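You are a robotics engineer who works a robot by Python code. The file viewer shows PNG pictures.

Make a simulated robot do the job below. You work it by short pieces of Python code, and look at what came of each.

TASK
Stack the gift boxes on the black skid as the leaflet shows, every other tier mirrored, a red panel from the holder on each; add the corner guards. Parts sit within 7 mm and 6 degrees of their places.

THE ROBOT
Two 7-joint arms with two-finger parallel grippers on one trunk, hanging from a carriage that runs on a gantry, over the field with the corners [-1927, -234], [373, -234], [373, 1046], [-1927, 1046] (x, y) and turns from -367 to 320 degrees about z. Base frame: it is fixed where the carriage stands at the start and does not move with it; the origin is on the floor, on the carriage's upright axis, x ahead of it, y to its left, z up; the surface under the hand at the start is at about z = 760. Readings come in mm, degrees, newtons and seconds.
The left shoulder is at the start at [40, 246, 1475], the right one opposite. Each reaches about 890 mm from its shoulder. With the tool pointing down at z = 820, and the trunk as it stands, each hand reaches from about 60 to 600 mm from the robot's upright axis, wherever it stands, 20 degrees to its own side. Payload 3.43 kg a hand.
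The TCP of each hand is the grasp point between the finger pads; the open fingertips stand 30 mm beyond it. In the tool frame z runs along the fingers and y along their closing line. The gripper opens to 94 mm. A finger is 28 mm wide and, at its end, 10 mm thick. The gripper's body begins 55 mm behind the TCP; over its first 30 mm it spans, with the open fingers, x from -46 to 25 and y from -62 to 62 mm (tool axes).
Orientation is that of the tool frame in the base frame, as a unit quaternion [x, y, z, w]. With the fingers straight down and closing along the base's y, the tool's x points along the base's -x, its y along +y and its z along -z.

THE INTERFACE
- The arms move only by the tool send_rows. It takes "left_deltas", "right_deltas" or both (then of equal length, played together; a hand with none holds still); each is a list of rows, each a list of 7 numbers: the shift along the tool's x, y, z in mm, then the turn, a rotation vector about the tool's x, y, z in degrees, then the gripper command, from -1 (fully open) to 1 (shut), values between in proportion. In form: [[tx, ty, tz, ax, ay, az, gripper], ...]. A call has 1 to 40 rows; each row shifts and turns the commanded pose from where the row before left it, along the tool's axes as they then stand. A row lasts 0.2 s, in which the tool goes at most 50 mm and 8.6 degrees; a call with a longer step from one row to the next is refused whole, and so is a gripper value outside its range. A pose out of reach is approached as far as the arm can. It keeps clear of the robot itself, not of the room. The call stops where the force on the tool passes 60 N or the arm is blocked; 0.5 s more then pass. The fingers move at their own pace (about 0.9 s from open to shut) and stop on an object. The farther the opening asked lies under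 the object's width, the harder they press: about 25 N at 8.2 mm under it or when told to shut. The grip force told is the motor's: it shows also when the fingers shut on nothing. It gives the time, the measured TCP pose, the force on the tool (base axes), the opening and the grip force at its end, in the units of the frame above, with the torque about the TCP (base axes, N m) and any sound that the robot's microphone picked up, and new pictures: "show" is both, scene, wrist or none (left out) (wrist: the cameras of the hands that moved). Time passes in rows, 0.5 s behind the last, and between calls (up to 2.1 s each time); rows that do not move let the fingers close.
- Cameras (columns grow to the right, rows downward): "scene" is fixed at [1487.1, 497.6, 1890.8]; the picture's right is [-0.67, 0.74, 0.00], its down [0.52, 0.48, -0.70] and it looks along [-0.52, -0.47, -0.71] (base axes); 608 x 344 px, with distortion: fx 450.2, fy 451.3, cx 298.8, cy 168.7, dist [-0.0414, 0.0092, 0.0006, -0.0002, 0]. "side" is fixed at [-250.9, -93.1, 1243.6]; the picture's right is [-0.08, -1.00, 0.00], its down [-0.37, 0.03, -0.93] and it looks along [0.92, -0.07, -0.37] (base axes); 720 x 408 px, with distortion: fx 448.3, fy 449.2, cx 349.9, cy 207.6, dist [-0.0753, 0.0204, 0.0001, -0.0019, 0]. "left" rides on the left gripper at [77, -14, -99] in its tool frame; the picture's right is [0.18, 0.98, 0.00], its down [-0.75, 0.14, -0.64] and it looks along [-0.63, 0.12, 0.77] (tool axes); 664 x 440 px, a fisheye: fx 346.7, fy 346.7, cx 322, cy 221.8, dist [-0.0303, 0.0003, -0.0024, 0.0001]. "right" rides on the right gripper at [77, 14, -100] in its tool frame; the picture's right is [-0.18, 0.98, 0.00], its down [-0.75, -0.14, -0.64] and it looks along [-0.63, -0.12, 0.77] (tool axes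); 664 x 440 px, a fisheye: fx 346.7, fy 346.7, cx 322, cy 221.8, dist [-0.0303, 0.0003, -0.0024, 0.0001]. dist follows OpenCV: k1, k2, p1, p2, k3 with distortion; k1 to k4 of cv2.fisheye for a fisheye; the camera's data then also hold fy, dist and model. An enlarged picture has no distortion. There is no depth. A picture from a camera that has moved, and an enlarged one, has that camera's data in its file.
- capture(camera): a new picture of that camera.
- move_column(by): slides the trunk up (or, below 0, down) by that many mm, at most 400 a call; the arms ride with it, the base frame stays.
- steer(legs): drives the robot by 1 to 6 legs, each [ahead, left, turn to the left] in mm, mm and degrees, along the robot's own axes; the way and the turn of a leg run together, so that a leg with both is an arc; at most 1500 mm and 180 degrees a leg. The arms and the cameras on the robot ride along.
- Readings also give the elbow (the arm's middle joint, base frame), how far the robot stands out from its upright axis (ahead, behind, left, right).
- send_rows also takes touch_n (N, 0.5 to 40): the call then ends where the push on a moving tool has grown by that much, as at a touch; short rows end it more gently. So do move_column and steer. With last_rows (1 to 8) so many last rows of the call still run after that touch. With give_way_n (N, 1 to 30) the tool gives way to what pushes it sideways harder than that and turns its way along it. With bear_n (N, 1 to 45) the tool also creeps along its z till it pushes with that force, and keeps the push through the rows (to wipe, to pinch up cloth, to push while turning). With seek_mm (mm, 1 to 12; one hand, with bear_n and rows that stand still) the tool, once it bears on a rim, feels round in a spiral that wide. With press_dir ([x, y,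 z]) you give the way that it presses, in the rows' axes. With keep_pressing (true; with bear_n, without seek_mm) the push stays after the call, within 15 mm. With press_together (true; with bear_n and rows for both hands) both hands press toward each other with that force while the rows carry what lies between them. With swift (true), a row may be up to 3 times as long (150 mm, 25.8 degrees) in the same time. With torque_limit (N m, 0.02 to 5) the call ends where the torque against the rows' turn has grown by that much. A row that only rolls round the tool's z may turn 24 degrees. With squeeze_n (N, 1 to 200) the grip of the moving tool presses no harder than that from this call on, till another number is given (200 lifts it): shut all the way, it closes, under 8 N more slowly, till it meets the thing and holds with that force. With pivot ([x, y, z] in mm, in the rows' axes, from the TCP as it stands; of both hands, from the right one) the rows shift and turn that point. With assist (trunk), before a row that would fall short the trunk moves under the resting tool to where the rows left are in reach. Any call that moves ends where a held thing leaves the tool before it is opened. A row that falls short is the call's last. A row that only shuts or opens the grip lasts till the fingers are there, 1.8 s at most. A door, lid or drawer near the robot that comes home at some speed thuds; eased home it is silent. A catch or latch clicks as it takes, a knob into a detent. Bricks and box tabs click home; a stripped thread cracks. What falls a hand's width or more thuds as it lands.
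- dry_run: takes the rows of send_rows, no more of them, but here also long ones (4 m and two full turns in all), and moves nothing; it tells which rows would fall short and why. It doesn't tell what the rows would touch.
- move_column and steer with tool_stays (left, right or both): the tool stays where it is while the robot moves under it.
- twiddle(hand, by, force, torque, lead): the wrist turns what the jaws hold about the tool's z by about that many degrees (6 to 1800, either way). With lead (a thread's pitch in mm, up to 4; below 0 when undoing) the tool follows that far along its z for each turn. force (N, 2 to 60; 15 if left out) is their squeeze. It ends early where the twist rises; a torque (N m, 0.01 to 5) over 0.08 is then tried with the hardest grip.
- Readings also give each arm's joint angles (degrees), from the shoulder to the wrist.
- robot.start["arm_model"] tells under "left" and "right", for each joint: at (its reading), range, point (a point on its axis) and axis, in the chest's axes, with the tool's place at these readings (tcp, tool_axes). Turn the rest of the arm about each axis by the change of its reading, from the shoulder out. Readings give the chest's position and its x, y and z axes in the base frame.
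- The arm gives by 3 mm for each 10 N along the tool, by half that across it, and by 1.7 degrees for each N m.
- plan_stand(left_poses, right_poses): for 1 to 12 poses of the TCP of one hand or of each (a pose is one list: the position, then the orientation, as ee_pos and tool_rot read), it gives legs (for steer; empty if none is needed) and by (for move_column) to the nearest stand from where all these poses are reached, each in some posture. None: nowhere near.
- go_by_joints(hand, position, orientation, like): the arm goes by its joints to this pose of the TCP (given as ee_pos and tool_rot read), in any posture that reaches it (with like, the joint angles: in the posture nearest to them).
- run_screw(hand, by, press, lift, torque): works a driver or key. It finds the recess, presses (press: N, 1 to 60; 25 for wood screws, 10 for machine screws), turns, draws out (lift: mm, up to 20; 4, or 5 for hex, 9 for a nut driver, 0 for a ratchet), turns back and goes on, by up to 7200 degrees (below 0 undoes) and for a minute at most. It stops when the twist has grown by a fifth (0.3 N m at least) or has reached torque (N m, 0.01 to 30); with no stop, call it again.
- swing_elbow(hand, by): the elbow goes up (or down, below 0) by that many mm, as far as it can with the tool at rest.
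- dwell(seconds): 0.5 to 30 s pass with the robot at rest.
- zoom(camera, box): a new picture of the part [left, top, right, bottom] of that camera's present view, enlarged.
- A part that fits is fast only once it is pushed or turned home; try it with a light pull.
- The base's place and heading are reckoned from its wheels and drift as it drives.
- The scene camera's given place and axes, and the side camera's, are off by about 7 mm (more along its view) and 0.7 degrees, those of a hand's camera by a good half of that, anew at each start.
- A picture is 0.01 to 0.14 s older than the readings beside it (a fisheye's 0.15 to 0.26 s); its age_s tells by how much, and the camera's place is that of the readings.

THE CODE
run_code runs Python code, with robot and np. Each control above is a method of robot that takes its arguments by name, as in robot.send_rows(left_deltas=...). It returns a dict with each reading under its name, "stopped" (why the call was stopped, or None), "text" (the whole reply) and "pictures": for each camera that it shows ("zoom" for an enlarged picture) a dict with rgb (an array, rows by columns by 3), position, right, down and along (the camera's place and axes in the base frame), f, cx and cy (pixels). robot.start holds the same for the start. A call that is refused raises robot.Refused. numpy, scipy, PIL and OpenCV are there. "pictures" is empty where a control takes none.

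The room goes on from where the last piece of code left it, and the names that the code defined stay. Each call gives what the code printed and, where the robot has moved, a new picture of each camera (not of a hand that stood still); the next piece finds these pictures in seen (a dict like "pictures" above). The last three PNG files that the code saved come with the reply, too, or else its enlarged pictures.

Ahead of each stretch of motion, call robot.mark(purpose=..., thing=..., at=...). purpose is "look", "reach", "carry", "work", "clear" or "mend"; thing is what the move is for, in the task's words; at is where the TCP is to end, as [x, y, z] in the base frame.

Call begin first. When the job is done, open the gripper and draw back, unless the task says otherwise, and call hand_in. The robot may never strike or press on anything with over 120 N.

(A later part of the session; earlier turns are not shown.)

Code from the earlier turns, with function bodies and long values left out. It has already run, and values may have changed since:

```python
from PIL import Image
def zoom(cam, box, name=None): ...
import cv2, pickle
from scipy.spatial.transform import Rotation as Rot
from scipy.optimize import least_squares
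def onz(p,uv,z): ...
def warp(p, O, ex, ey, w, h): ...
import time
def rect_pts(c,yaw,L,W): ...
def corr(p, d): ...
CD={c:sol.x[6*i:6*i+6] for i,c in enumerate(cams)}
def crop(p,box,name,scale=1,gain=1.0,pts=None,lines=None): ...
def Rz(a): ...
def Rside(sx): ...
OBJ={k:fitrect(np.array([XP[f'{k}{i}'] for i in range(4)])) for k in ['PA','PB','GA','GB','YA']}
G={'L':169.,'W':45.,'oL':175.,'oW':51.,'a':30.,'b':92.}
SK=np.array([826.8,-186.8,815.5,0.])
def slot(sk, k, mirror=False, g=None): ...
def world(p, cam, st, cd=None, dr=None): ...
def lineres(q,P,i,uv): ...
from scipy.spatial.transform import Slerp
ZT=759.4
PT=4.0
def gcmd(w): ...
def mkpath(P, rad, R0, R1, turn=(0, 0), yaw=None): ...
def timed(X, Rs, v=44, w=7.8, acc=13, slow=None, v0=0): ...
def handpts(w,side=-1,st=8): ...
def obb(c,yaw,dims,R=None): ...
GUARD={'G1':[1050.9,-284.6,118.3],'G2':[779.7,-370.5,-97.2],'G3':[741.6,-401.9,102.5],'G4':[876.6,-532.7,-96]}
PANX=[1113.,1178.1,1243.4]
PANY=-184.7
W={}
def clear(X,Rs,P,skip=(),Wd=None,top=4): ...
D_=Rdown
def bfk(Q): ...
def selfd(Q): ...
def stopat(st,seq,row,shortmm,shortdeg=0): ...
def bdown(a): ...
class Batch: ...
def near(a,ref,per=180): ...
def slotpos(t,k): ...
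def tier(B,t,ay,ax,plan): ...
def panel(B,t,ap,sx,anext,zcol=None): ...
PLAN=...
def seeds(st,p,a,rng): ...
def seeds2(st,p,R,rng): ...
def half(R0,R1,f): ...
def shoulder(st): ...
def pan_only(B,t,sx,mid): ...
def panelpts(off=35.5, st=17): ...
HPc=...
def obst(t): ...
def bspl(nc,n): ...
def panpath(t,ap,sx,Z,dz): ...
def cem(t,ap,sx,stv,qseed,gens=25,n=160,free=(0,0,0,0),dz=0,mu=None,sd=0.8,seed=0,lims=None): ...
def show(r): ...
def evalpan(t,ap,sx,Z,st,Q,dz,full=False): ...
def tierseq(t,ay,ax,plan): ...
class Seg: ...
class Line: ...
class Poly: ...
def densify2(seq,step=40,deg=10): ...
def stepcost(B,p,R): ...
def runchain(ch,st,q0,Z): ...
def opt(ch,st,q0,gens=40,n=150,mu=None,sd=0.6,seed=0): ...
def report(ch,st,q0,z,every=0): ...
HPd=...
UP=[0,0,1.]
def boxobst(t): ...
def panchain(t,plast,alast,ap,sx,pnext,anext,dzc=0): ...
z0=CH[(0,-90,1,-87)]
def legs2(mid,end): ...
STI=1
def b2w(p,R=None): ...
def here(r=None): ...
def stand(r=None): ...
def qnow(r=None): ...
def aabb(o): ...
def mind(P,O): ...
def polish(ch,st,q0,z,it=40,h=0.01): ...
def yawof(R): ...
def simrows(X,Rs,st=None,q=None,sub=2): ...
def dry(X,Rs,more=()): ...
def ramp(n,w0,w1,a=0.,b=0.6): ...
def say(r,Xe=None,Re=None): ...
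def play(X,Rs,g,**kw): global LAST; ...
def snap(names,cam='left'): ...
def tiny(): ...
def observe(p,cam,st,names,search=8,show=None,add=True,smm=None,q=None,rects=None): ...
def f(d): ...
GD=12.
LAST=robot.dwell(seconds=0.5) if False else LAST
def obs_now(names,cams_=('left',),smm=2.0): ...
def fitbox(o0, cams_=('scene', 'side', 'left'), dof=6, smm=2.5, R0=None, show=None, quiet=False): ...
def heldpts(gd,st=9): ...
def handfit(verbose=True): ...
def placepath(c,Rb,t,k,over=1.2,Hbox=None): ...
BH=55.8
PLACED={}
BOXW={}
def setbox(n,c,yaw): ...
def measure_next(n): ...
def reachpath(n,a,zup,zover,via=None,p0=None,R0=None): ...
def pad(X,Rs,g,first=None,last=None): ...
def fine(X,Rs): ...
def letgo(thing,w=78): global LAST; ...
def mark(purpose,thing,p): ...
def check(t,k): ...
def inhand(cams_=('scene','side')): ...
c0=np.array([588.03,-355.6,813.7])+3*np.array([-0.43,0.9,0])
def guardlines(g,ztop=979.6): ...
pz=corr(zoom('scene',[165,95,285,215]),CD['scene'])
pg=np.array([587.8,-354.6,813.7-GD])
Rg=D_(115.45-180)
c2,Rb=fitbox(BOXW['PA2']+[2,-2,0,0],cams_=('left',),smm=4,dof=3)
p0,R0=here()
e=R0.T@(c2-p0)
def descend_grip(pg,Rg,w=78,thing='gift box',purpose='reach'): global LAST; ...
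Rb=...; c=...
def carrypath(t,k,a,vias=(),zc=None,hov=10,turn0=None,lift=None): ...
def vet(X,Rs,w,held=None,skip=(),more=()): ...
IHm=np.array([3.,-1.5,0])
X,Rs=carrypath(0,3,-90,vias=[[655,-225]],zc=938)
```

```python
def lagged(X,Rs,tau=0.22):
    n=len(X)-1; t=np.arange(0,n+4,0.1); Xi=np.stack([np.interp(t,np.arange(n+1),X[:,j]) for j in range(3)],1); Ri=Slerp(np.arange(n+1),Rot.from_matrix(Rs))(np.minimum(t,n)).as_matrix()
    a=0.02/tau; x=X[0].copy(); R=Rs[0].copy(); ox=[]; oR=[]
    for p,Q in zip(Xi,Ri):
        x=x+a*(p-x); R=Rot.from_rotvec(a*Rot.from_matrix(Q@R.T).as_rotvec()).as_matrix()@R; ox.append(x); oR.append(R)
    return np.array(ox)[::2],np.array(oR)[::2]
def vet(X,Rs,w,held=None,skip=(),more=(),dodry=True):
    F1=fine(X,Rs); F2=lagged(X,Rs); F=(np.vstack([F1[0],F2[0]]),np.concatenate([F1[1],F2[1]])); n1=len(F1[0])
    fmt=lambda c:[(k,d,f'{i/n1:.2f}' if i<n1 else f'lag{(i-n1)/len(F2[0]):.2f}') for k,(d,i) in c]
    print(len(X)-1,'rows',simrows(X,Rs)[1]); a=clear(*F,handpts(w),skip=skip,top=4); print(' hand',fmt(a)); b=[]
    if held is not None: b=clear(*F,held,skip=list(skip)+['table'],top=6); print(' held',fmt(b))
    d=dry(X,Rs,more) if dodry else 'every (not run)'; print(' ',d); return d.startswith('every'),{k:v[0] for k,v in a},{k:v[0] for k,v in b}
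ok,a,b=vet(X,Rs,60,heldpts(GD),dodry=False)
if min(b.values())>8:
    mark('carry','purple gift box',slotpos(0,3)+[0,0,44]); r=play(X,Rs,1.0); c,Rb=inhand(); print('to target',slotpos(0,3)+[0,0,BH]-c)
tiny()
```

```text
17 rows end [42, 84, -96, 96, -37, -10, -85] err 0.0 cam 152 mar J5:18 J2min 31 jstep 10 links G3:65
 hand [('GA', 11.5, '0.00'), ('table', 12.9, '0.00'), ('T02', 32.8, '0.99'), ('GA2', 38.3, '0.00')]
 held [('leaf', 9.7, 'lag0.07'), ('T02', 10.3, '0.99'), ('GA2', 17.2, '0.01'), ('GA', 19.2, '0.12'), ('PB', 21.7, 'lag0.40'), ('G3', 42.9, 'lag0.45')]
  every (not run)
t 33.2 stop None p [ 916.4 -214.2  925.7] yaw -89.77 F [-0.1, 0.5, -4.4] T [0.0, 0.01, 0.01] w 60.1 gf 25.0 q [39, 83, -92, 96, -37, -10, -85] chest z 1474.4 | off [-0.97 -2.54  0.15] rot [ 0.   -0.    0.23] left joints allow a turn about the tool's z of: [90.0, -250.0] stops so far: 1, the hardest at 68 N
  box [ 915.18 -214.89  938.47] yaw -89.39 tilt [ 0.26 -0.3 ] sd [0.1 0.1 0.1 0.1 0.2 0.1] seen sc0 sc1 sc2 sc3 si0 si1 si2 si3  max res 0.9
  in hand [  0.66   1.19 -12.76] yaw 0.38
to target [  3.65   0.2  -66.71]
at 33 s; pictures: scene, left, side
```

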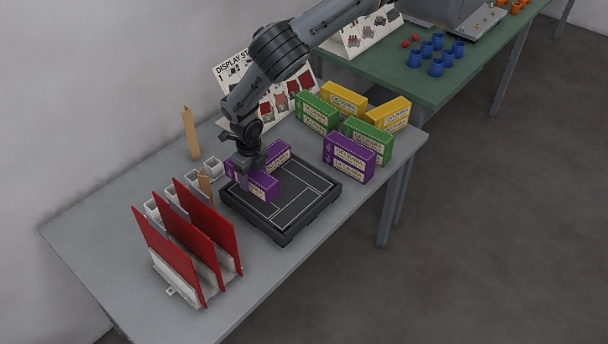

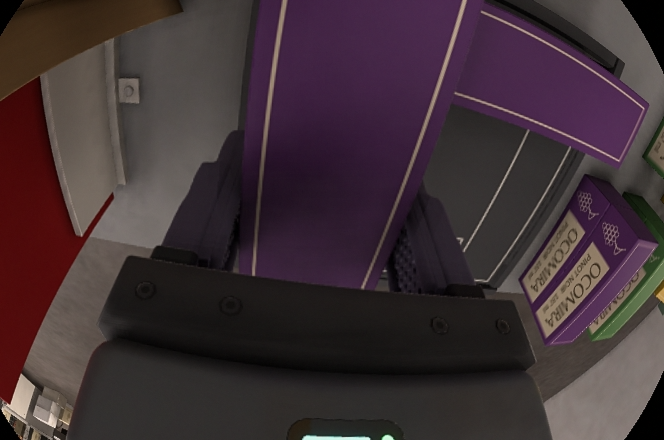

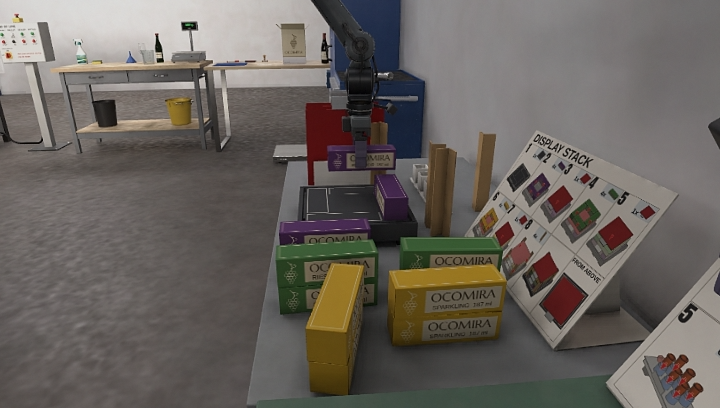

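```python
def placepath(c,Rb,t,k,over=2.0,first=7.):
    p0,R0=here(); q=slotpos(t,k)+[0,0,BH]; q[2]=ZB[t]+BH
    Rt=Rz(near(SK[3]+90*k,yawof(Rb))); dR=Rt@Rb.T; p1=q+dR@(p0-c)-[0,0,over]; R1=dR@R0; h=p0[2]-p1[2]
    X,Rs=mkpath([p0,p1+[0,0,h-first*0.6],p1],[(1.5,first*0.4)],R0,R1,turn=(0,h-first)); return timed(X,Rs,v=5,acc=4,slow=(first,3.5,5,3))
ZB={0:SK[2]}
def setdown(c,Rb,t,k,first=7.):
    X,Rs=placepath(c,Rb,t,k,first=first); r=play(X,Rs,1.0,touch_n=6); check(t,k); return r
r=setdown(c,Rb,0,3); o=measure_next('PB'); tiny()
```

```text
t 37.1 stop stopped in row 16 (left hand): the force on the tool changed by as much as was asked; the commanded pose now lies on the row's line, as far along as the tool got p [ 918.7 -212.3  860. ] yaw -90.58 F [-0.3, 0.0, -3.5] T [0.02, 0.0, -0.01] w 60.1 gf 25.3 q [38, 74, -100, 84, -29, -7, -86] chest z 1474.6 | off [-1.29  1.76  3.02] rot [ 0.17 -0.06 -0.2 ] left joints allow a turn about the tool's z of: [90.0, -270.0] stops so far: 1, the hardest at 68 N stopped in row 16 (left hand): the force on the tool changed by as much as was asked; the commanded pose now lies on the row's line, as far along as the tool got
placed 0 3 [ 0.06  0.31 55.79 -0.25]
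  box [ 573.73 -106.43  869.75] yaw 90.94 tilt [-0.01  0.  ] sd [0.1 0.1 0.1 0.  0.  0.1] seen sc0 sc1 sc2 sc3 si0 si1 si2 si3  max res 1.1
at 37 s; pictures: scene, left, side
```

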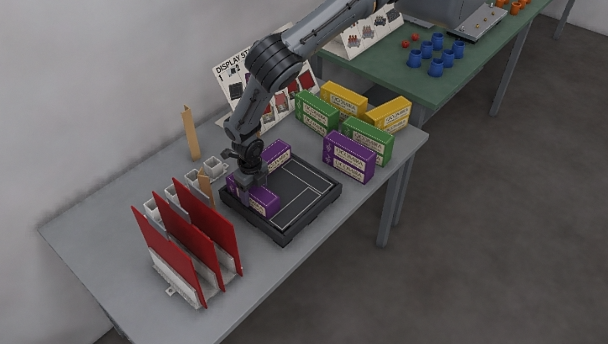

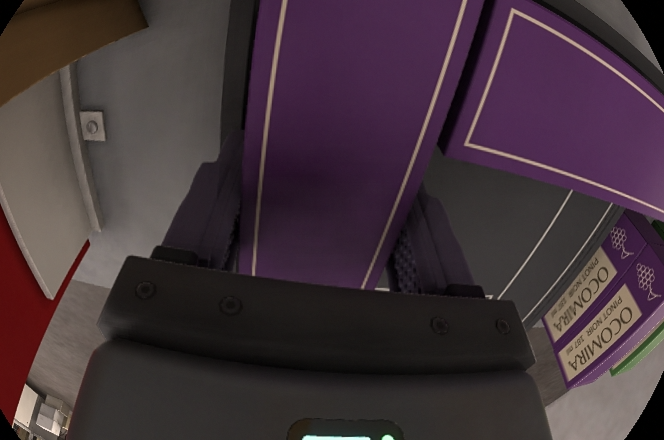

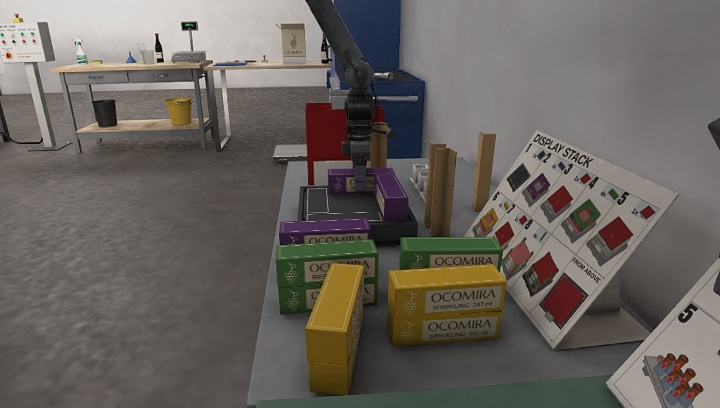

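```python
def hoverpath(n,a,zup,vias=(),zover=None,hov=46):
    p0,R0=here(); o=BOXW[n]; ph=np.array([o[0],o[1],o[2]+hov]); ay=near(o[3],a); zover=zover or max(ph[2]+14,zup); h0=zup-p0[2]
    P=[p0,np.r_[p0[:2],zup]]+[np.r_[v,zup][:3] for v in vias]+[np.r_[ph[:2],zover],ph]; d=[np.linalg.norm(P[i+1]-P[i]) for i in range(len(P)-1)]
    rad=[(min(22,h0-50),min(45,d[1]*0.48))]+[(min(70,d[i]*0.5),min(70,d[i+1]*0.5)) for i in range(1,len(P)-3)]+[(min(60,d[-2]*0.48),min(40,d[-1]))]
    X,Rs=mkpath(P,rad,R0,D_(ay),turn=(58,12),yaw=ay-yawof(R0)); return timed(X,Rs,slow=(45,24,0,30))
def lookgrip(n,w=80):
    # check the box from the hover, then go down and close
    o=BOXW[n]; c1,R1=fitbox(o,cams_=('scene','side'),smm=4,dof=3); c2,R2=fitbox(np.r_[c1,yawof(R1)],cams_=('left',),smm=5,dof=3); p0,R0=here()
    print('  moved',(c1-o[:3]).round(1),'hand cam - fixed',(c2-c1).round(1),'box in hand',(R0.T@(c2-p0)).round(1),NSEEN)
    if np.linalg.norm(c1-o[:3])>3 or np.linalg.norm(c2-c1)>6 or NSEEN[-1]<2 or NSEEN[-2]<3: print('  not as expected'); return False
    cc=c2 if NSEEN[-1]>=3 else c1+R0[:,1]*(R0[:,1]@(c2-c1))
    return descend_grip(np.r_[cc[:2],o[2]-GD],D_(near(yawof(R2),yawof(R0))),w)
_fitbox=fitbox; NSEEN=[0,0]
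_observe=observe
def fitbox(o0,cams_=('scene','side','left'),dof=6,smm=2.5,R0=None,show=None,quiet=False):
    o0=np.array(o0,float); R0=Rz(o0[3]) if R0 is None else R0; loc=rect_pts([0,0,0],0,G['L'],G['W']); x=np.zeros(6)
    corners=lambda x: o0[:3]+x[:3]+loc@(Rot.from_rotvec(np.radians(x[3:])).as_matrix()@R0).T
    OBJ['_']=o0; pics=[(c,p) for c in cams_ for n,p in snap(['_'],c)]; del OBJ['_']
    for rnd in range(2):
        ob=[]
        for j,(c,p) in enumerate(pics):
            st=STI if c=='left' else 0; q=world(p,c,st); ob+=[(q,a) for a in observe(p,c,st,['B'],smm=smm if rnd==0 else 1.5,add=False,rects={'B':corners(x)},show=f'z{j+1}.png' if show and rnd else None)]
        pri=np.array([5,5,5,2,2,3]) if dof==6 else np.array([5,5,0.3,.02,.02,3])
        def f(x):
            P=corners(x); return np.concatenate([lineres(q,P,a['side'],a['uv'])*np.linalg.norm(P.mean(0)-q['position'])*np.sqrt(a['w'])/(0.35 if a['cam']=='left' else 0.15) for q,a in ob]+[x/pri])
        so=least_squares(f,x,loss='soft_l1',f_scale=1.5); x=so.x
    sd=np.sqrt(np.diag(np.linalg.inv(so.jac.T@so.jac))); R=Rot.from_rotvec(np.radians(x[3:])).as_matrix()@R0; NSEEN[:]=[NSEEN[1],len(ob)]; FIT.update(sd=sd,res=np.abs(so.fun).max(),n=len(ob))
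    if not quiet or sd[:3].max()>0.8 or FIT['res']>4: print('  box',(o0[:3]+x[:3]).round(2),'yaw',round(yawof(R),2),'tilt',x[3:5].round(2),'sd',sd.round(1),'seen',''.join(a['cam'][:2]+str(a['side'])+' ' for q,a in ob),'max res',np.abs(so.fun).max().round(1))
    return o0[:3]+x[:3],R
FIT={}
X,Rs=hoverpath('PB',-90,932); ok,a,b=vet(X,Rs,80)
if ok and min(a.values())>7:
    letgo('purple gift box',80); X,Rs=hoverpath('PB',-90,932); mark('reach','purple gift box',BOXW['PB'][:3]-[0,0,GD]); r=play(X,Rs,gcmd(80)); check(0,3)
    if lookgrip('PB'): del W['PB']; X,Rs=carrypath(0,0,0,zc=938); vet(X,Rs,60,heldpts(GD))
tiny()
```

```text
15 rows end [32, 52, -102, 123, -47, -58, -41] err 0.0 cam 132 mar J4:18 J2min 52 jstep 7 links G1:81
 hand [('T03', 10.4, 'lag0.20'), ('skid', 13.8, '0.00'), ('PB', 20.1, 'lag0.86'), ('T02', 22.2, '0.00')]
  every row is in reach
t 38.4 stop None p [ 918.9 -212.2  859.9] yaw -90.58 F [0.5, 0.1, 0.2] T [-0.02, 0.02, -0.01] w 80.2 gf 0.0 q [38, 74, -100, 84, -29, -7, -86] chest z 1474.7 left joints allow a turn about the tool's z of: [90.0, -270.0] stops so far: 1, the hardest at 68 N
t 41.9 stop None p [ 575.7 -107.9  917.8] yaw -89.04 F [0.0, -1.3, 0.2] T [0.0, -0.01, -0.01] w 80.2 gf 0.0 q [32, 53, -101, 123, -47, -58, -42] chest z 1474.1 | off [ 1.96 -1.42  2.05] rot [-0.    0.16  0.02] left joints allow a turn about the tool's z of: [150.0, -360.0] stops so far: 1, the hardest at 68 N
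placed 0 3 [ 0.07  0.11 55.76 -0.26]
  box [ 573.74 -106.43  869.75] yaw 90.94 tilt [-0.01  0.  ] sd [0.1 0.1 0.1 0.  0.  0.1] seen sc0 sc1 sc2 sc3 si0 si1 si2 si3  max res 1.1
  box [ 576.3  -108.66  869.71] yaw 90.74 tilt [-0. -0.] sd [0.2 0.6 0.3 0.  0.  0.2] seen le0 le1 le2  max res 0.5
  moved [ 0.  0. -0.] hand cam - fixed [ 2.6 -2.2 -0. ] box in hand [ 0.8 -0.7 48.1] [8, 3]
t 44.7 stop None p [ 576.7 -107.1  857.6] yaw -88.88 F [-0.3, 0.1, 0.6] T [-0.01, -0.02, 0.01] w 80.2 gf 0.1 q [30, 49, -105, 112, -31, -54, -55] chest z 1474.1 | off [ 0.39  1.61 -0.15] rot [-0.    0.16  0.38] left joints allow a turn about the tool's z of: [150.0, -360.0] stops so far: 1, the hardest at 68 N
t 46.0 stop None p [ 574.9 -108.6  857.1] yaw -89.04 F [-1.1, 0.5, -0.5] T [0.04, -0.02, 0.0] w 60.2 gf 25.2 q [30, 49, -105, 112, -33, -54, -54] chest z 1474.1 left joints allow a turn about the tool's z of: [150.0, -360.0] stops so far: 1, the hardest at 68 N
18 rows end [25, 91, -97, 113, -19, -21, 4] err 0.0 cam 132 mar J4:16 J2min 49 jstep 8 links GB:135
 hand [('PB2', 12.4, '0.00'), ('GB', 29.1, '0.00'), ('T03', 33.9, '0.98'), ('GB2', 36.4, '0.00')]
 held [('PB2', -1.8, '0.00'), ('T03', 10.3, '0.98'), ('GB2', 43.7, '0.00'), ('GB', 45.7, '0.00'), ('T02', 59.7, 'lag0.42'), ('GA2', 62.5, '0.00')]
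  every row is in reach
at 46 s; pictures: scene, left, side
```

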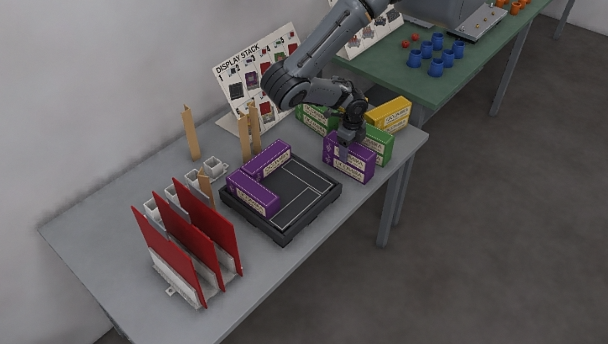

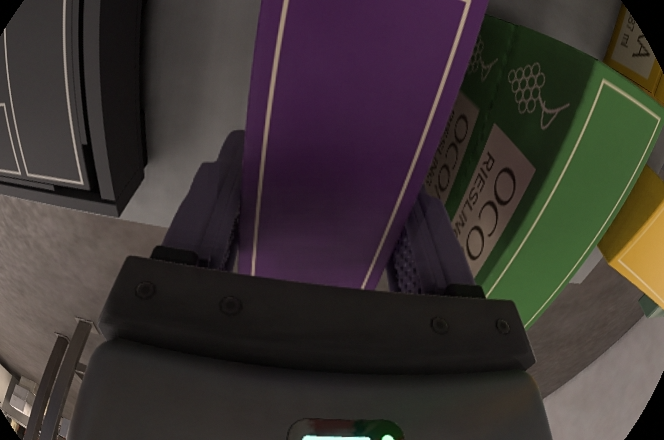

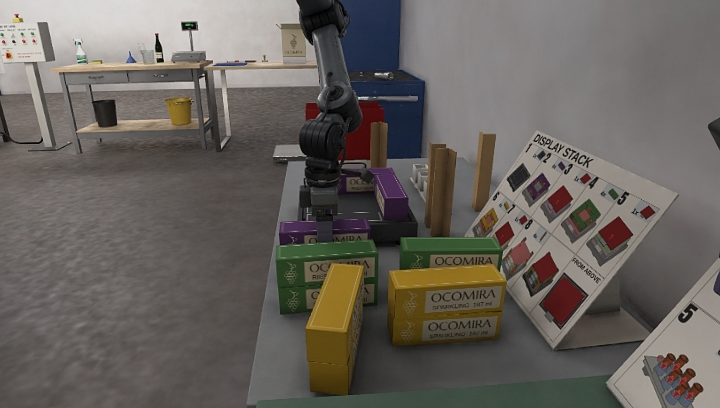

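```python
def carry_place(thing,t,k,a,first=7.,**kw):
    X,Rs=carrypath(t,k,a,**kw); mark('carry',thing,slotpos(t,k)+[0,0,44]); r=play(X,Rs,1.0)
    if r['stopped'] or r['left_width']<54 or r['left_ft_force'][2]>-1.8: print('check the grip'); return False
    c,Rb=inhand(); e=slotpos(t,k)+[0,0,BH]-c; print('  to target',e)
    if FIT['sd'][:3].max()>0.6 or FIT['res']>3.5 or np.abs(e[:2]).max()>8 or np.degrees(np.arccos(Rb[2,2]))>2.5: print('  unsure'); return False
    r=setdown(c,Rb,t,k,first); P=PLACED[t,k]
    return np.abs(P[:2]).max()<2 and abs(P[2]+slotpos(t,k)[2]-ZB[t]-BH)<1.2 and abs(P[3])<1
ok=carry_place('purple gift box',0,0,0,zc=938); print(ok)
o=measure_next('PB2'); X,Rs=hoverpath('PB2',-90,932); vet(X,Rs,80); tiny()
```

```text
t 50.1 stop None p [852.3 -95.2 923. ] yaw -0.24 F [0.5, -0.3, -4.2] T [0.0, 0.0, -0.03] w 60.2 gf 24.8 q [23, 90, -95, 112, -19, -22, 4] chest z 1474.7 | off [-1.4  -0.4  -2.55] rot [-0.23 -0.23 -0.24] left joints allow a turn about the tool's z of: [170.0, -160.0] stops so far: 1, the hardest at 68 N
  box [854.25 -92.48 934.96] yaw -0.26 tilt [-0.26 -0.39] sd [0.1 0.1 0.1 0.2 0.  0.1] seen sc0 sc1 sc2 sc3 si0 si1 si2 si3  max res 0.5
  in hand [  2.    -2.69 -11.96] yaw -0.02
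  to target [  2.43  -0.83 -63.2 ]
t 53.3 stop None p [856.2 -95.6 859.9] yaw 0.10 F [-0.2, 0.3, -4.0] T [-0.01, -0.02, -0.01] w 60.2 gf 24.9 q [20, 80, -96, 100, -15, -19, 3] chest z 1474.7 | off [1.54 0.38 2.1 ] rot [-0.03  0.06  0.08] left joints allow a turn about the tool's z of: [180.0, -170.0] stops so far: 1, the hardest at 68 N
placed 0 0 [-0.13  0.57 55.88  0.19]
True
  box [ 574.13 -106.06  814.01] yaw 92.28 tilt [-0.02  0.  ] sd [0.2 0.2 0.2 0.  0.  0.1] seen sc0 sc1 sc2 sc3 si2  max res 4.5
18 rows end [28, 50, -103, 113, -32, -55, -54] err 0.0 cam 131 mar J4:17 J2min 50 jstep 10 links T00:120
 hand [('T00', 9.5, 'lag0.16'), ('skid', 13.8, '0.00'), ('GB', 18.8, '0.97'), ('PB2', 20.3, '0.98')]
  every row is in reach
at 53 s; pictures: scene, left, side
```

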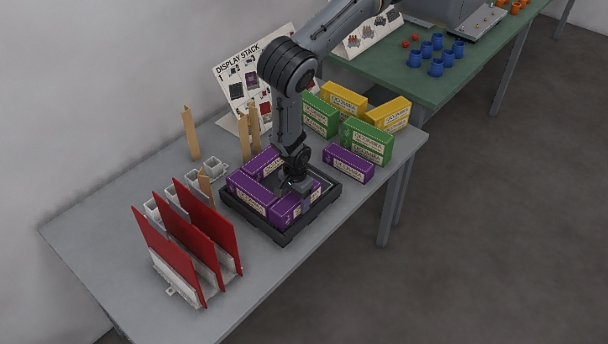

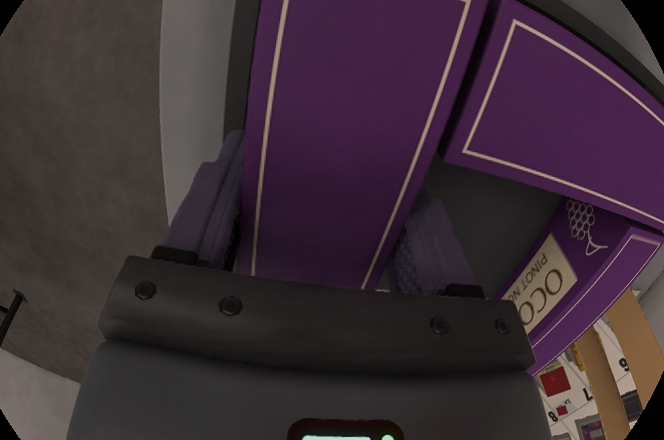

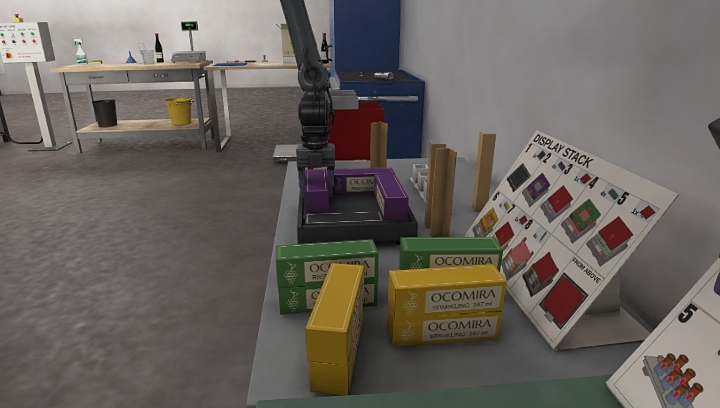

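```python
def measure_next(n,cams_=('scene','side')):
    o=OBJ[n[:2]]-[0,0,BH if n[-1]=='2' else 0,0]; c,R=fitbox(o,cams_=cams_,smm=4,dof=3); BOXW[n]=np.r_[c,yawof(R)]; setbox(n,c,yawof(R)); return BOXW[n]
def lookgrip(n,w=80):
    o=BOXW[n]; c2,R2=fitbox(o,cams_=('left',),smm=6,dof=3); p0,R0=here(); e=R0.T@(c2-p0)
    print('  hand cam - earlier',(c2-o[:3]).round(1),'box in hand',e.round(1))
    if np.linalg.norm(c2-o[:3])>7 or FIT['n']<3 or FIT['res']>3 or abs(near(yawof(R2),o[3])-o[3])>1.5: print('  not as expected'); return False
    return descend_grip(np.r_[c2[:2],o[2]-GD],D_(near(yawof(R2),yawof(R0))),w)
_pp=placepath
def setdown(c,Rb,t,k,first=7.):
    X,Rs=placepath(c,Rb,t,k,over=2.8,first=first); r=play(X,Rs,1.0,touch_n=6); check(t,k); return r
def fetch(prev,tk,n,thing,a,zup,w=80,**kw):
    letgo(prev,w); X,Rs=hoverpath(n,a,zup,**kw); mark('reach',thing,BOXW[n][:3]-[0,0,GD]); r=play(X,Rs,gcmd(w))
    if r['stopped']: return False
    if tk: check(*tk)
    ok=lookgrip(n,w)
    if ok: del W[n]
    return ok
measure_next('PB2',('scene',))
ok=fetch('purple gift box',(0,0),'PB2','purple gift box',-90,932)
if ok: X,Rs=carrypath(0,1,-90,zc=938); vet(X,Rs,60,heldpts(GD))
tiny()
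```

```text
box [ 574.14 -106.05  814.03] yaw 92.19 tilt [-0.  0.] sd [0.3 0.2 0.3 0.  0.  0.1] seen sc0 sc1 sc2 sc3  max res 0.9
t 54.1 stop None p [855.9 -95.9 859.8] yaw 0.22 F [-0.7, 1.0, 0.0] T [0.0, 0.01, 0.0] w 80.4 gf 0.1 q [20, 80, -96, 100, -15, -19, 3] chest z 1474.7 left joints allow a turn about the tool's z of: [180.0, -170.0] stops so far: 1, the hardest at 68 N
t 58.3 stop None p [ 574.4 -105.2  860.1] yaw -88.07 F [0.6, 0.0, 0.8] T [-0.01, 0.02, -0.02] w 80.4 gf 0.1 q [31, 49, -107, 113, -31, -54, -53] chest z 1475.9 | off [0.25 0.9  0.08] rot [-0.09  0.24 -0.26] left joints allow a turn about the tool's z of: [150.0, -360.0] stops so far: 1, the hardest at 68 N
  box [856.45 -92.48 872.07] yaw 0.18 tilt [-0.03  0.06] sd [1.5 1.4 2.5 0.3 0.2 0.1] seen sc0 sc1 sc2 sc3  max res 0.2
placed 0 0 [-0.23  0.83 56.12  0.18]
  box [ 575.81 -108.07  813.96] yaw 92.1 tilt [ 0. -0.] sd [0.2 0.6 0.3 0.  0.  0.2] seen le0 le1 le2  max res 0.5
  hand cam - earlier [ 1.7 -2.  -0.1] box in hand [ 2.9 -1.5 46.1]
t 61.1 stop None p [ 575.2 -107.4  802.2] yaw -88.07 F [-0.2, 0.4, 0.3] T [0.01, 0.04, -0.03] w 80.4 gf 0.0 q [29, 43, -109, 100, -24, -49, -59] chest z 1475.9 | off [-0.62  0.72  0.18] rot [ 0.33 -0.16 -0.17] left joints allow a turn about the tool's z of: [140.0, -340.0] stops so far: 1, the hardest at 68 N
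t 62.4 stop None p [ 575.6 -108.   802. ] yaw -87.74 F [-1.0, 0.6, -0.1] T [-0.29, 0.14, -0.08] w 60.3 gf 25.6 q [28, 44, -109, 100, -24, -49, -58] chest z 1475.9 left joints allow a turn about the tool's z of: [140.0, -340.0] stops so far: 1, the hardest at 68 N
11 rows end [37, 76, -100, 120, -34, -36, -68] err 0.0 cam 132 mar J4:17 J2min 43 jstep 9 links GB:86
 hand [('table', 12.4, '0.00'), ('GB', 14.8, '0.00'), ('GB2', 28.1, '0.00'), ('T00', 29.7, '0.98')]
 held [('T00', 10.9, '0.98'), ('T02', 11.8, '0.98'), ('GB2', 46.2, '0.00'), ('GB', 48.2, '0.02'), ('GA2', 64.0, '0.00'), ('skid', 65.8, '0.98')]
  every row is in reach
at 62 s; pictures: scene, left, side
```

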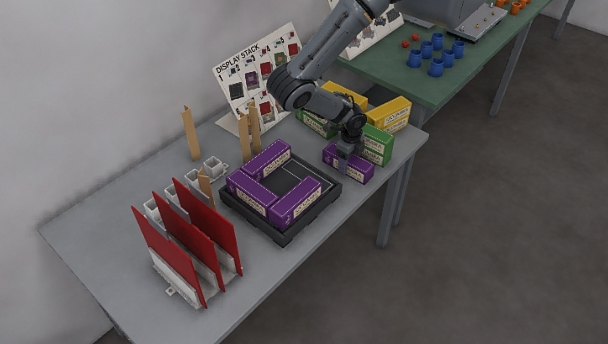

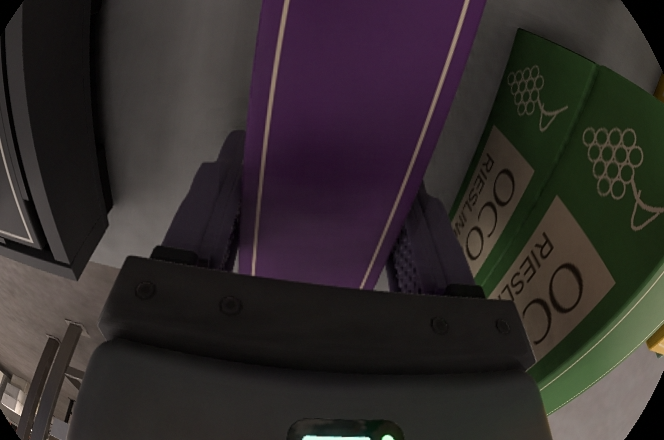

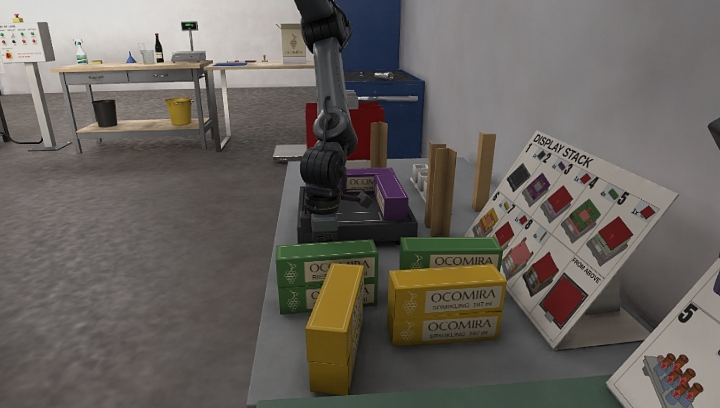

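```python
IHm=np.array([1.5,-1.,0])
ok=carry_place('purple gift box',0,1,-90,zc=938); print(ok); tiny()
```

```text
t 65.1 stop None p [ 734.3 -155.3  926.2] yaw -89.93 F [-0.9, 0.6, -4.9] T [-0.01, 0.01, 0.0] w 60.1 gf 25.1 q [36, 77, -99, 120, -34, -36, -68] chest z 1475.5 | off [-0.04 -1.33  0.65] rot [-0.24  0.08  0.07] left joints allow a turn about the tool's z of: [100.0, -240.0] stops so far: 1, the hardest at 68 N
  box [ 734.37 -153.63  937.86] yaw -90.02 tilt [-0.6   0.23] sd [0.1 0.1 0.1 0.1 0.2 0.1] seen sc0 sc1 sc2 sc3 si0 si1 si2 si3  max res 0.9
  in hand [ -1.6   -0.07 -11.66] yaw -0.08
  to target [  0.95  -1.82 -66.11]
t 68.9 stop stopped in row 16 (left hand): the force on the tool changed by as much as was asked; the commanded pose now lies on the row's line, as far along as the tool got p [ 736.9 -154.4  861.5] yaw -89.85 F [0.7, -0.4, -3.8] T [0.02, 0.0, -0.01] w 60.1 gf 24.4 q [35, 68, -104, 107, -27, -33, -72] chest z 1475.3 | off [1.6  2.6  4.22] rot [0.05 0.07 0.07] left joints allow a turn about the tool's z of: [110.0, -250.0] stops so far: 1, the hardest at 68 N stopped in row 16 (left hand): the force on the tool changed by as much as was asked; the commanded pose now lies on the row's line, as far along as the tool got
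placed 0 1 [-0.2   1.47 55.73  0.  ]
True
at 69 s; pictures: scene, left, side
```

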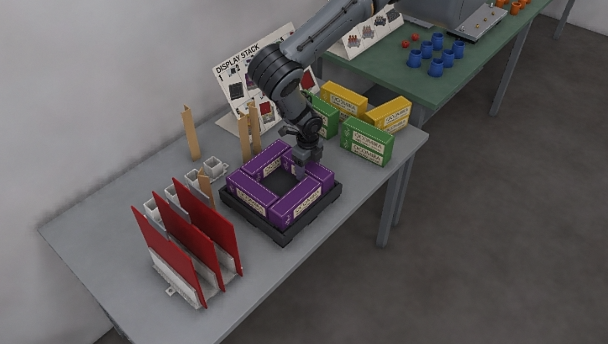

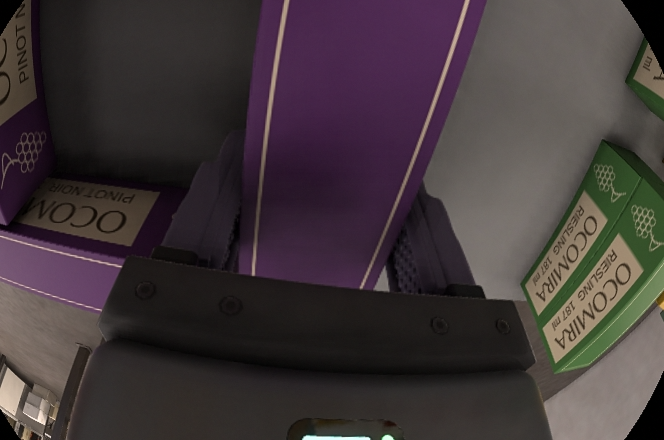

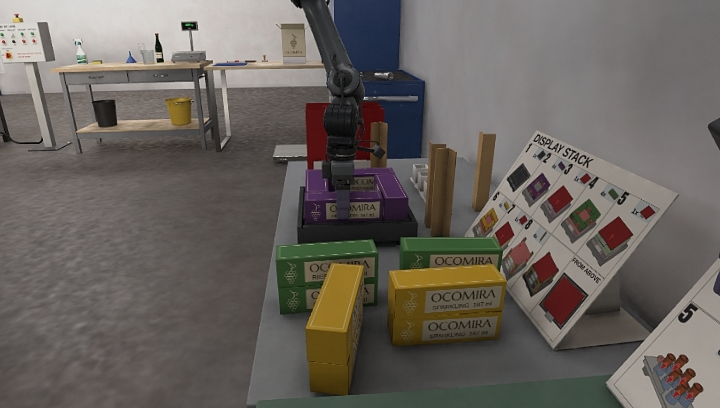

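```python
OFF=46.; ZTAB=1046.8+OFF-40; PPc=panelpts(OFF,24); CX,CY=SK[0],SK[1]
def slotpos(t,k):
    o=slot(SK,k,mirror=(t==1)); return np.array([o[0],o[1],ZB.get(t,SK[2]+t*(BH+PT))])
def laypos(t): return np.array([CX,CY+OFF+119.5,slotpos(t,0)[2]+BH+PT/2])
def obst(t):
    O=[obb([830,-330,ZT-15],0,[1210,720,30]),obb([827,-185,788],0,[282,282,56]),obb([1178,PANY,802],0,[160,200,85])]
    for i in range(t+1,3): O+= [obb([PANX[i],PANY,887],0,[8,239,239]),obb([PANX[i],PANY,1027],0,[8,80,40])]
    O+=[obb([1035,-280,870],0,[40,55,220]),obb([760,-390,870],0,[115,45,220]),obb([893,-550,870],0,[45,45,220])]
    h=slotpos(t,0)[2]+BH-SK[2]; O.append(obb([827,-185,SK[2]+h/2],0,[241,241,h])); return O
def tierseq(t,ay,ax,plan):
    seq=[]
    for n,k in plan:
        o=OBJ[n[:2]]; z=o[2]-12-(BH if n[-1]=='2' else 0); q=slotpos(t,k)+[0,0,44]; ap=ay if k%2 else ax; ak=near(o[3],(ay+ax)/2) if n[:2]=='YB' else near(o[3],ay)
        seq.append([([o[0],o[1],max(z+65,925)],D_(ak)),([o[0],o[1],z],D_(ak)),([o[0],o[1],max(935,q[2]+10)],D_(ak)),(q+[0,0,68],D_(ap)),(q,D_(ap)),(q+[0,0,60],D_(ap))])
    return seq
def panchain(t,plast,alast,ap,sx,pnext,anext,dzc=0):
    x=PANX[t]; lay=laypos(t); O=obst(t); Oall=O+[obb([x,PANY,905],0,[8,239,280])]; zh=ZTAB+40; zl=ZTAB+88
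    return [Seg(plast,D_(alast),UP,[x,PANY,zh],D_(ap),UP,HPd,Oall,yaw=ap-alast,ns=26,need=(28,12,14),l0=30,l1=25),Line([x,PANY,zh],[x,PANY,ZTAB],D_(ap)),Line([x,PANY,ZTAB],[x,PANY,zl],D_(ap),dz=dzc),
        Seg([x,PANY,zl],D_(ap),UP,lay+[0,0,30],Rside(sx),UP,np.vstack([PPc,HPc]),O,l0=25,l1=25,need=(34,8,26)),Line(lay+[0,0,30],lay,Rside(sx)),Line(lay,lay+[0,34,0],Rside(sx)),
        Seg(lay+[0,34,0],Rside(sx),[0,1,0],pnext,D_(anext),UP,HPd,O+[obb([827,-45,lay[2]],0,[80,40,8])]+boxobst(t),l0=15,l1=30,need=(28,8,14),ns=30)]
p0,R0=here(); st=stand(); t0=time.time()
PLAN[1]=[('GB',3),('GA',2),('GB2',0),('GA2',1)]
s=tierseq(1,-90,0,PLAN[1]); ch=panchain(0,p0+[0,0,50],-90,-90,1,s[0][0][0]-np.array([0,0,8]),-86.5)+[Poly(s[0]+s[1]+s[2]+s[3],0.6)]
q1=simrows(np.array([p0,p0+[0,0,50]]),np.array([R0,R0]))[0]
z=opt(ch,st,q1,gens=40,n=130,mu=np.r_[np.zeros(20),z0[20:]],sd=0.4); report(ch,st,q1,z); print(time.time()-t0)
z=polish(ch,st,q1,z,30); report(ch,st,q1,z); print(time.time()-t0); ZP0=z.copy()
def showseg(s,z):
    X,Rs=s.path(z[None],11); print(np.c_[X[0],Rs[0][:,:,2],Rs[0][:,:,0]].round(2))
showseg(ch[0],z[:20]); showseg(ch[3],z[20:40]); showseg(ch[6],z[40:60])
```

```text
Seg 36 end [33, 100, -71, 79, -55, 15, -107] err 0.0 cam 163.0 mar J4:21 J2min 75.0 L 448 ang 41 cl 28
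Line 1 end [32, 96, -74, 76, -50, 15, -107] err 0.0 cam 179.0 mar J5:32 J2min 96.0 
Line 3 end [35, 105, -67, 82, -61, 16, -108] err 0.0 cam 178.0 mar J5:23 J2min 99.0 
Seg 80 end [-45, 16, 1, 52, 47, 79, -31] err 0.4 cam 139.0 mar J1:16 J2min 16.0 L 648 ang 176 cl 32
Line 5 end [-37, 14, 4, 39, 42, 87, -34] err 0.2 cam 177.0 mar J6:28 J2min 14.0 
Line 2 end [-36, 13, 9, 33, 39, 94, -36] err 0.1 cam 172.0 mar J6:21 J2min 13.0 
Seg 74 end [45, 24, -115, 116, -67, -56, 1] err 0.2 cam 131.0 mar J5:13 J2min 12.0 L 443 ang 171 cl 27
Poly 61 end [59, 76, -108, 123, -50, -30, -56] err 0.1 cam 128.0 mar J5:7 J2min 15.0 
63.54005694389343
Seg 34 end [33, 101, -70, 79, -55, 15, -107] err 0.0 cam 163.0 mar J4:20 J2min 75.0 L 446 ang 32 cl 30
Line 1 end [31, 96, -73, 76, -50, 15, -107] err 0.0 cam 179.0 mar J5:32 J2min 96.0 
Line 3 end [34, 105, -66, 82, -61, 16, -108] err 0.0 cam 178.0 mar J5:23 J2min 99.0 
Seg 73 end [-46, 16, 2, 54, 40, 78, -38] err 0.3 cam 133.0 mar J1:13 J2min 16.0 L 604 ang 169 cl 33
Line 5 end [-38, 15, 4, 42, 36, 85, -40] err 0.1 cam 177.0 mar J1:28 J2min 15.0 
Line 2 end [-38, 14, 8, 36, 34, 92, -41] err 0.1 cam 172.0 mar J6:23 J2min 14.0 
Seg 71 end [45, 24, -115, 116, -67, -55, 1] err 0.2 cam 131.0 mar J5:14 J2min 13.0 L 433 ang 175 cl 28
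Poly 61 end [60, 76, -109, 123, -50, -30, -56] err 0.1 cam 128.0 mar J5:8 J2min 15.0 
155.8384919166565
[[ 736.88 -154.39  911.5     0.      0.     -1.      0.     -1.      0.  ]
 [ 755.77 -155.54  946.36   -0.02   -0.05   -1.      0.02   -1.      0.05]
 [ 799.73 -157.76  972.72   -0.05   -0.14   -0.99    0.07   -0.99    0.14]
 [ 850.15 -159.26  997.39   -0.05   -0.21   -0.98    0.1    -0.97    0.21]
 [ 897.89 -160.07 1023.35   -0.04   -0.24   -0.97    0.1    -0.97    0.23]
 [ 943.37 -162.03 1049.85   -0.01   -0.23   -0.97    0.09   -0.97    0.23]
 [ 987.19 -166.48 1075.33    0.     -0.23   -0.97    0.09   -0.97    0.23]
 [1029.16 -172.44 1095.79    0.01   -0.21   -0.98    0.08   -0.97    0.21]
 [1068.66 -178.39 1106.73    0.     -0.14   -0.99    0.06   -0.99    0.14]
 [1100.12 -182.91 1105.8     0.     -0.05   -1.      0.02   -1.      0.05]
 [1113.   -184.7  1092.8     0.      0.     -1.      0.     -1.      0.  ]]
[[1113.   -184.7  1140.8     0.      0.     -1.      0.     -1.      0.  ]
 [1113.67 -162.05 1167.52   -0.02    0.02   -1.      0.02   -1.     -0.02]
 [1106.19 -117.13 1185.92   -0.11    0.05   -0.99    0.06   -1.     -0.06]
 [1076.7   -83.5  1176.58   -0.33    0.04   -0.94    0.06   -1.     -0.06]
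 [1020.66  -71.3  1137.61   -0.61   -0.01   -0.79    0.04   -1.     -0.02]
 [ 942.82  -67.23 1084.58   -0.84   -0.01   -0.55    0.02   -1.     -0.  ]
 [ 853.64  -59.75 1031.91   -0.95    0.01   -0.32   -0.     -1.     -0.03]
 [ 784.83  -48.37  986.33   -0.97   -0.12   -0.2     0.13   -0.99   -0.06]
 [ 771.46  -35.4   952.4    -0.82   -0.55   -0.17    0.56   -0.83   -0.02]
 [ 803.74  -24.29  927.87   -0.32   -0.94   -0.08    0.95   -0.32    0.02]
 [ 827.08  -19.57  903.75   -0.     -1.     -0.      1.     -0.      0.  ]]
[[ 827.08   14.43  873.75    0.     -1.      0.      1.      0.      0.  ]
 [ 808.24   36.15  873.98   -0.08   -1.     -0.04    0.99   -0.08    0.06]
 [ 767.39   29.55  876.82   -0.3    -0.95   -0.11    0.94   -0.32    0.15]
 [ 727.37   18.82  885.37   -0.6    -0.78   -0.16    0.77   -0.62    0.14]
 [ 696.52   11.43  899.25   -0.86   -0.49   -0.17    0.49   -0.87    0.05]
 [ 668.73   -1.87  914.58   -0.95   -0.17   -0.28    0.2    -0.98   -0.09]
 [ 637.6   -27.64  928.02   -0.83    0.08   -0.54    0.08   -0.96   -0.27]
 [ 598.1   -58.84  938.94   -0.55    0.27   -0.79    0.1    -0.92   -0.39]
 [ 546.23  -85.24  947.05   -0.25    0.27   -0.93    0.14   -0.94   -0.31]
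 [ 494.19 -101.45  944.73   -0.06    0.11   -0.99    0.1    -0.99   -0.11]
 [ 470.38 -106.93  917.     -0.     -0.     -1.      0.06   -1.      0.  ]]
at 69 s; pictures: none, as the robot has not moved
```

```python
def cat(*parts):
    X=[parts[0][0]]; Rs=[parts[0][1]]
    for a,b in parts[1:]: X.append(a[1:]); Rs.append(b[1:])
    return np.vstack(X),np.concatenate(Rs)
def line(p0,R0,p1,R1=None): return mkpath([p0,p1],[],R0,R0 if R1 is None else R1)
def segpath(s,z): X,Rs=s.path(z[None],300); return X[0],Rs[0]
def totab(seg,z):
    p0,R0=here(); X,Rs=cat(line(p0,R0,seg.p0,seg.R0),segpath(seg,z)); return timed(X,Rs,slow=(45,24,25,16))
X,Rs=totab(ch[0],z[:20]); Xp,Rp=timed(*cat(line(X[-1],Rs[-1],ch[1].p1),line(ch[2].p0,Rs[-1],ch[2].p1)),v=200,acc=500)
Xq,Rq=ch[3].path(z[None,20:40],14)
ok,a,b=vet(X,Rs,80,more=[(ch[1].p1,Rs[-1])]+list(zip(Xq[0],Rq[0]))+[(laypos(0),Rside(1))])
if ok and min(a.values())>7:
    letgo('purple gift box',80); X,Rs=totab(ch[0],z[:20]); mark('reach','red panel',[PANX[0],PANY,ZTAB]); r=play(X,Rs,ramp(len(X)-1,80,30,0.4,0.8))
    for k in range(4): check(0,k)
    pl=zoom('left',[200,0,480,280]); q=world(pl,'left',1)
    tab=lambda x:[np.array([[x+s*2.25,PANY-40,1046.8],[x+s*2.25,PANY+40,1046.8]]) for s in(1,-1)]+[np.array([[x-2.25,PANY+s*40,1046.8],[x+2.25,PANY+s*40,1046.8]]) for s in(1,-1)]+[np.array([[x+s*2,PANY-119.5,1006.8],[x+s*2,PANY+119.5,1006.8]]) for s in(1,-1)]
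    crop(q,[0,0,664,664],'z1.png',1.5,1.4,lines=tab(PANX[0]))
```

```text
16 rows end [33, 101, -70, 79, -55, 15, -107] err 0.0 cam 163 mar J4:20 J2min 68 jstep 9 links T01:122
 hand [('T01', 9.8, 'lag0.17'), ('skid', 15.3, '0.00'), ('T00', 19.8, '0.00'), ('pan1', 20.2, '0.99')]
  every row is in reach
t 69.7 stop None p [ 736.8 -154.5  861.5] yaw -89.85 F [-0.1, 0.2, -0.2] T [-0.01, 0.01, -0.02] w 80.5 gf 0.1 q [35, 68, -104, 107, -27, -33, -72] chest z 1475.4 left joints allow a turn about the tool's z of: [110.0, -250.0] stops so far: 1, the hardest at 68 N
t 73.3 stop None p [1112.9 -187.5 1091.3] yaw -90.01 F [0.5, -0.7, -0.4] T [0.01, -0.02, 0.02] w 30.3 gf 0.1 q [32, 100, -70, 79, -54, 15, -107] chest z 1475.2 | off [-0.13 -2.77 -1.5 ] rot [-0.24  0.24 -0.01] left joints allow a turn about the tool's z of: [70.0, -280.0] stops so far: 1, the hardest at 68 N
placed 0 0 [-0.56  0.53 55.6   0.2 ]
placed 0 1 [-0.26  1.47 55.68  0.  ]
placed 0 2 [ 0.12  0.82 55.76  0.23]
placed 0 3 [ 0.07  0.13 55.77 -0.26]
at 73 s; pictures: scene, left, side, z1.png
```

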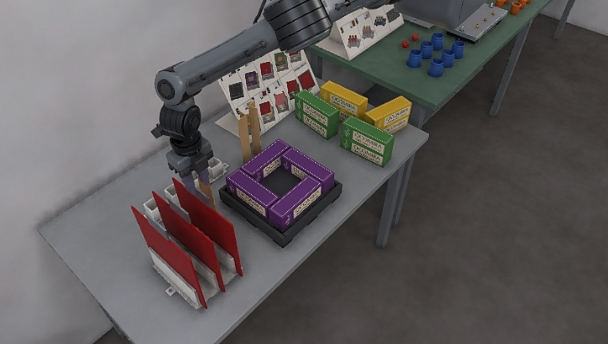

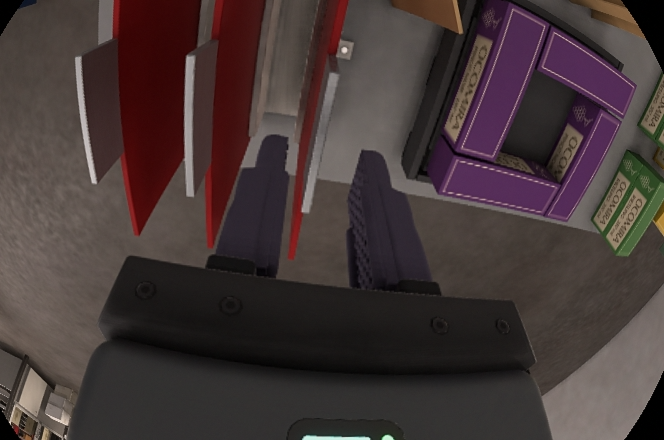

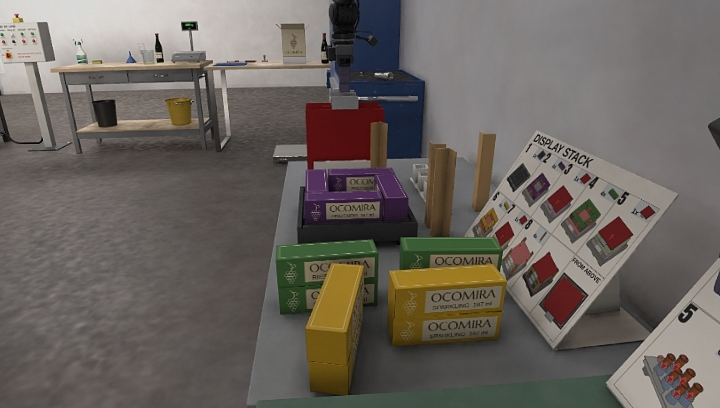

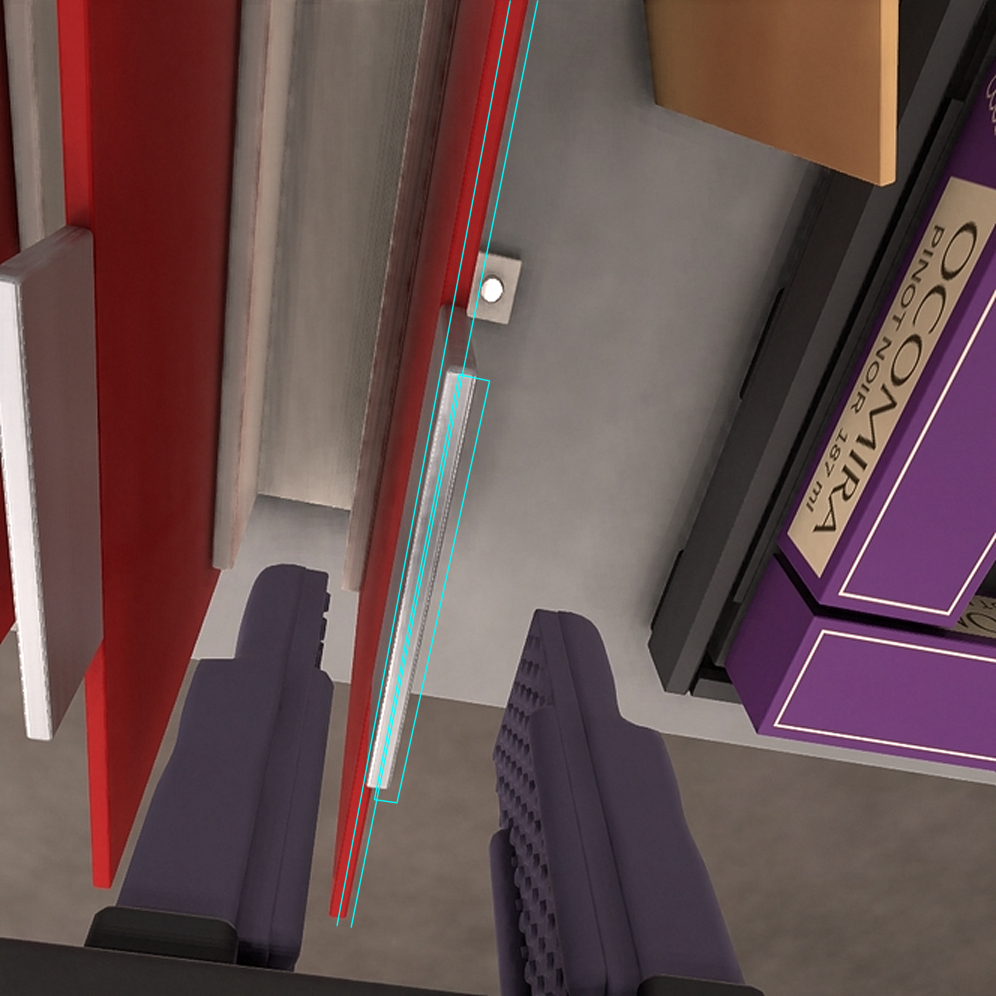

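```python
p0,R0=here()
for zz in(1045.8,1046.8,1047.8):
    P=onz(q,(np.array([[460,372],[378,788]])+.5)/1.5-.5,zz); print(zz,P,np.linalg.norm(P[1]-P[0]),P.mean(0))
for k in(0,3):
    o=np.r_[slotpos(0,k)+PLACED[0,k][:3],90*k+PLACED[0,k][3]]; c,R=fitbox(o,cams_=('left',),smm=5,dof=3); print(c-o[:3])
# fingertips seen from the side camera: height against the tab
pz=corr(zoom('side',[320,60,370,115]),CD['side']); s_=0.1
im,_=warp(pz,[1113-15,-130,1105],[0,-s_,0],[0,0,-s_],1100,900); im=np.clip(im*1.8,0,255).astype(np.uint8)
for yy in(-185.5-14,-185.5+14): x=int((-130-yy)/s_); cv2.line(im,(x,0),(x,900),(0,255,255),1)
v=int((1105-(p0[2]-30))/s_); cv2.line(im,(0,v),(1100,v),(0,255,255),1); Image.fromarray(im).save('z1.png'); print(p0)
```

```text
1045.8 [[1115.02 -224.79 1045.8 ]
 [1114.8  -146.81 1045.8 ]] 77.97487314410137 [1114.91 -185.8  1045.8 ]
1046.8 [[1115.11 -225.05 1046.8 ]
 [1114.89 -147.6  1046.8 ]] 77.44337798717146 [1115.   -186.32 1046.8 ]
1047.8 [[1115.2  -225.3  1047.8 ]
 [1114.99 -148.39 1047.8 ]] 76.9118828302416 [1115.1  -186.85 1047.8 ]
  box [860.26 -92.39 871.29] yaw 0.08 tilt [-0. -0.] sd [0.4 0.3 0.4 0.  0.  0.2] seen le0 le1 le2 le3  max res 2.3
[ 4.13  0.39 -0.27]
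  box [ 922.74 -213.21  871.24] yaw -90.33 tilt [-0. -0.] sd [0.4 0.4 0.5 0.  0.  0.2] seen le0 le1 le2 le3  max res 2.4
[ 3.84  1.34 -0.48]
[1112.87 -187.47 1091.3 ]
at 73 s; pictures: z1.png
```

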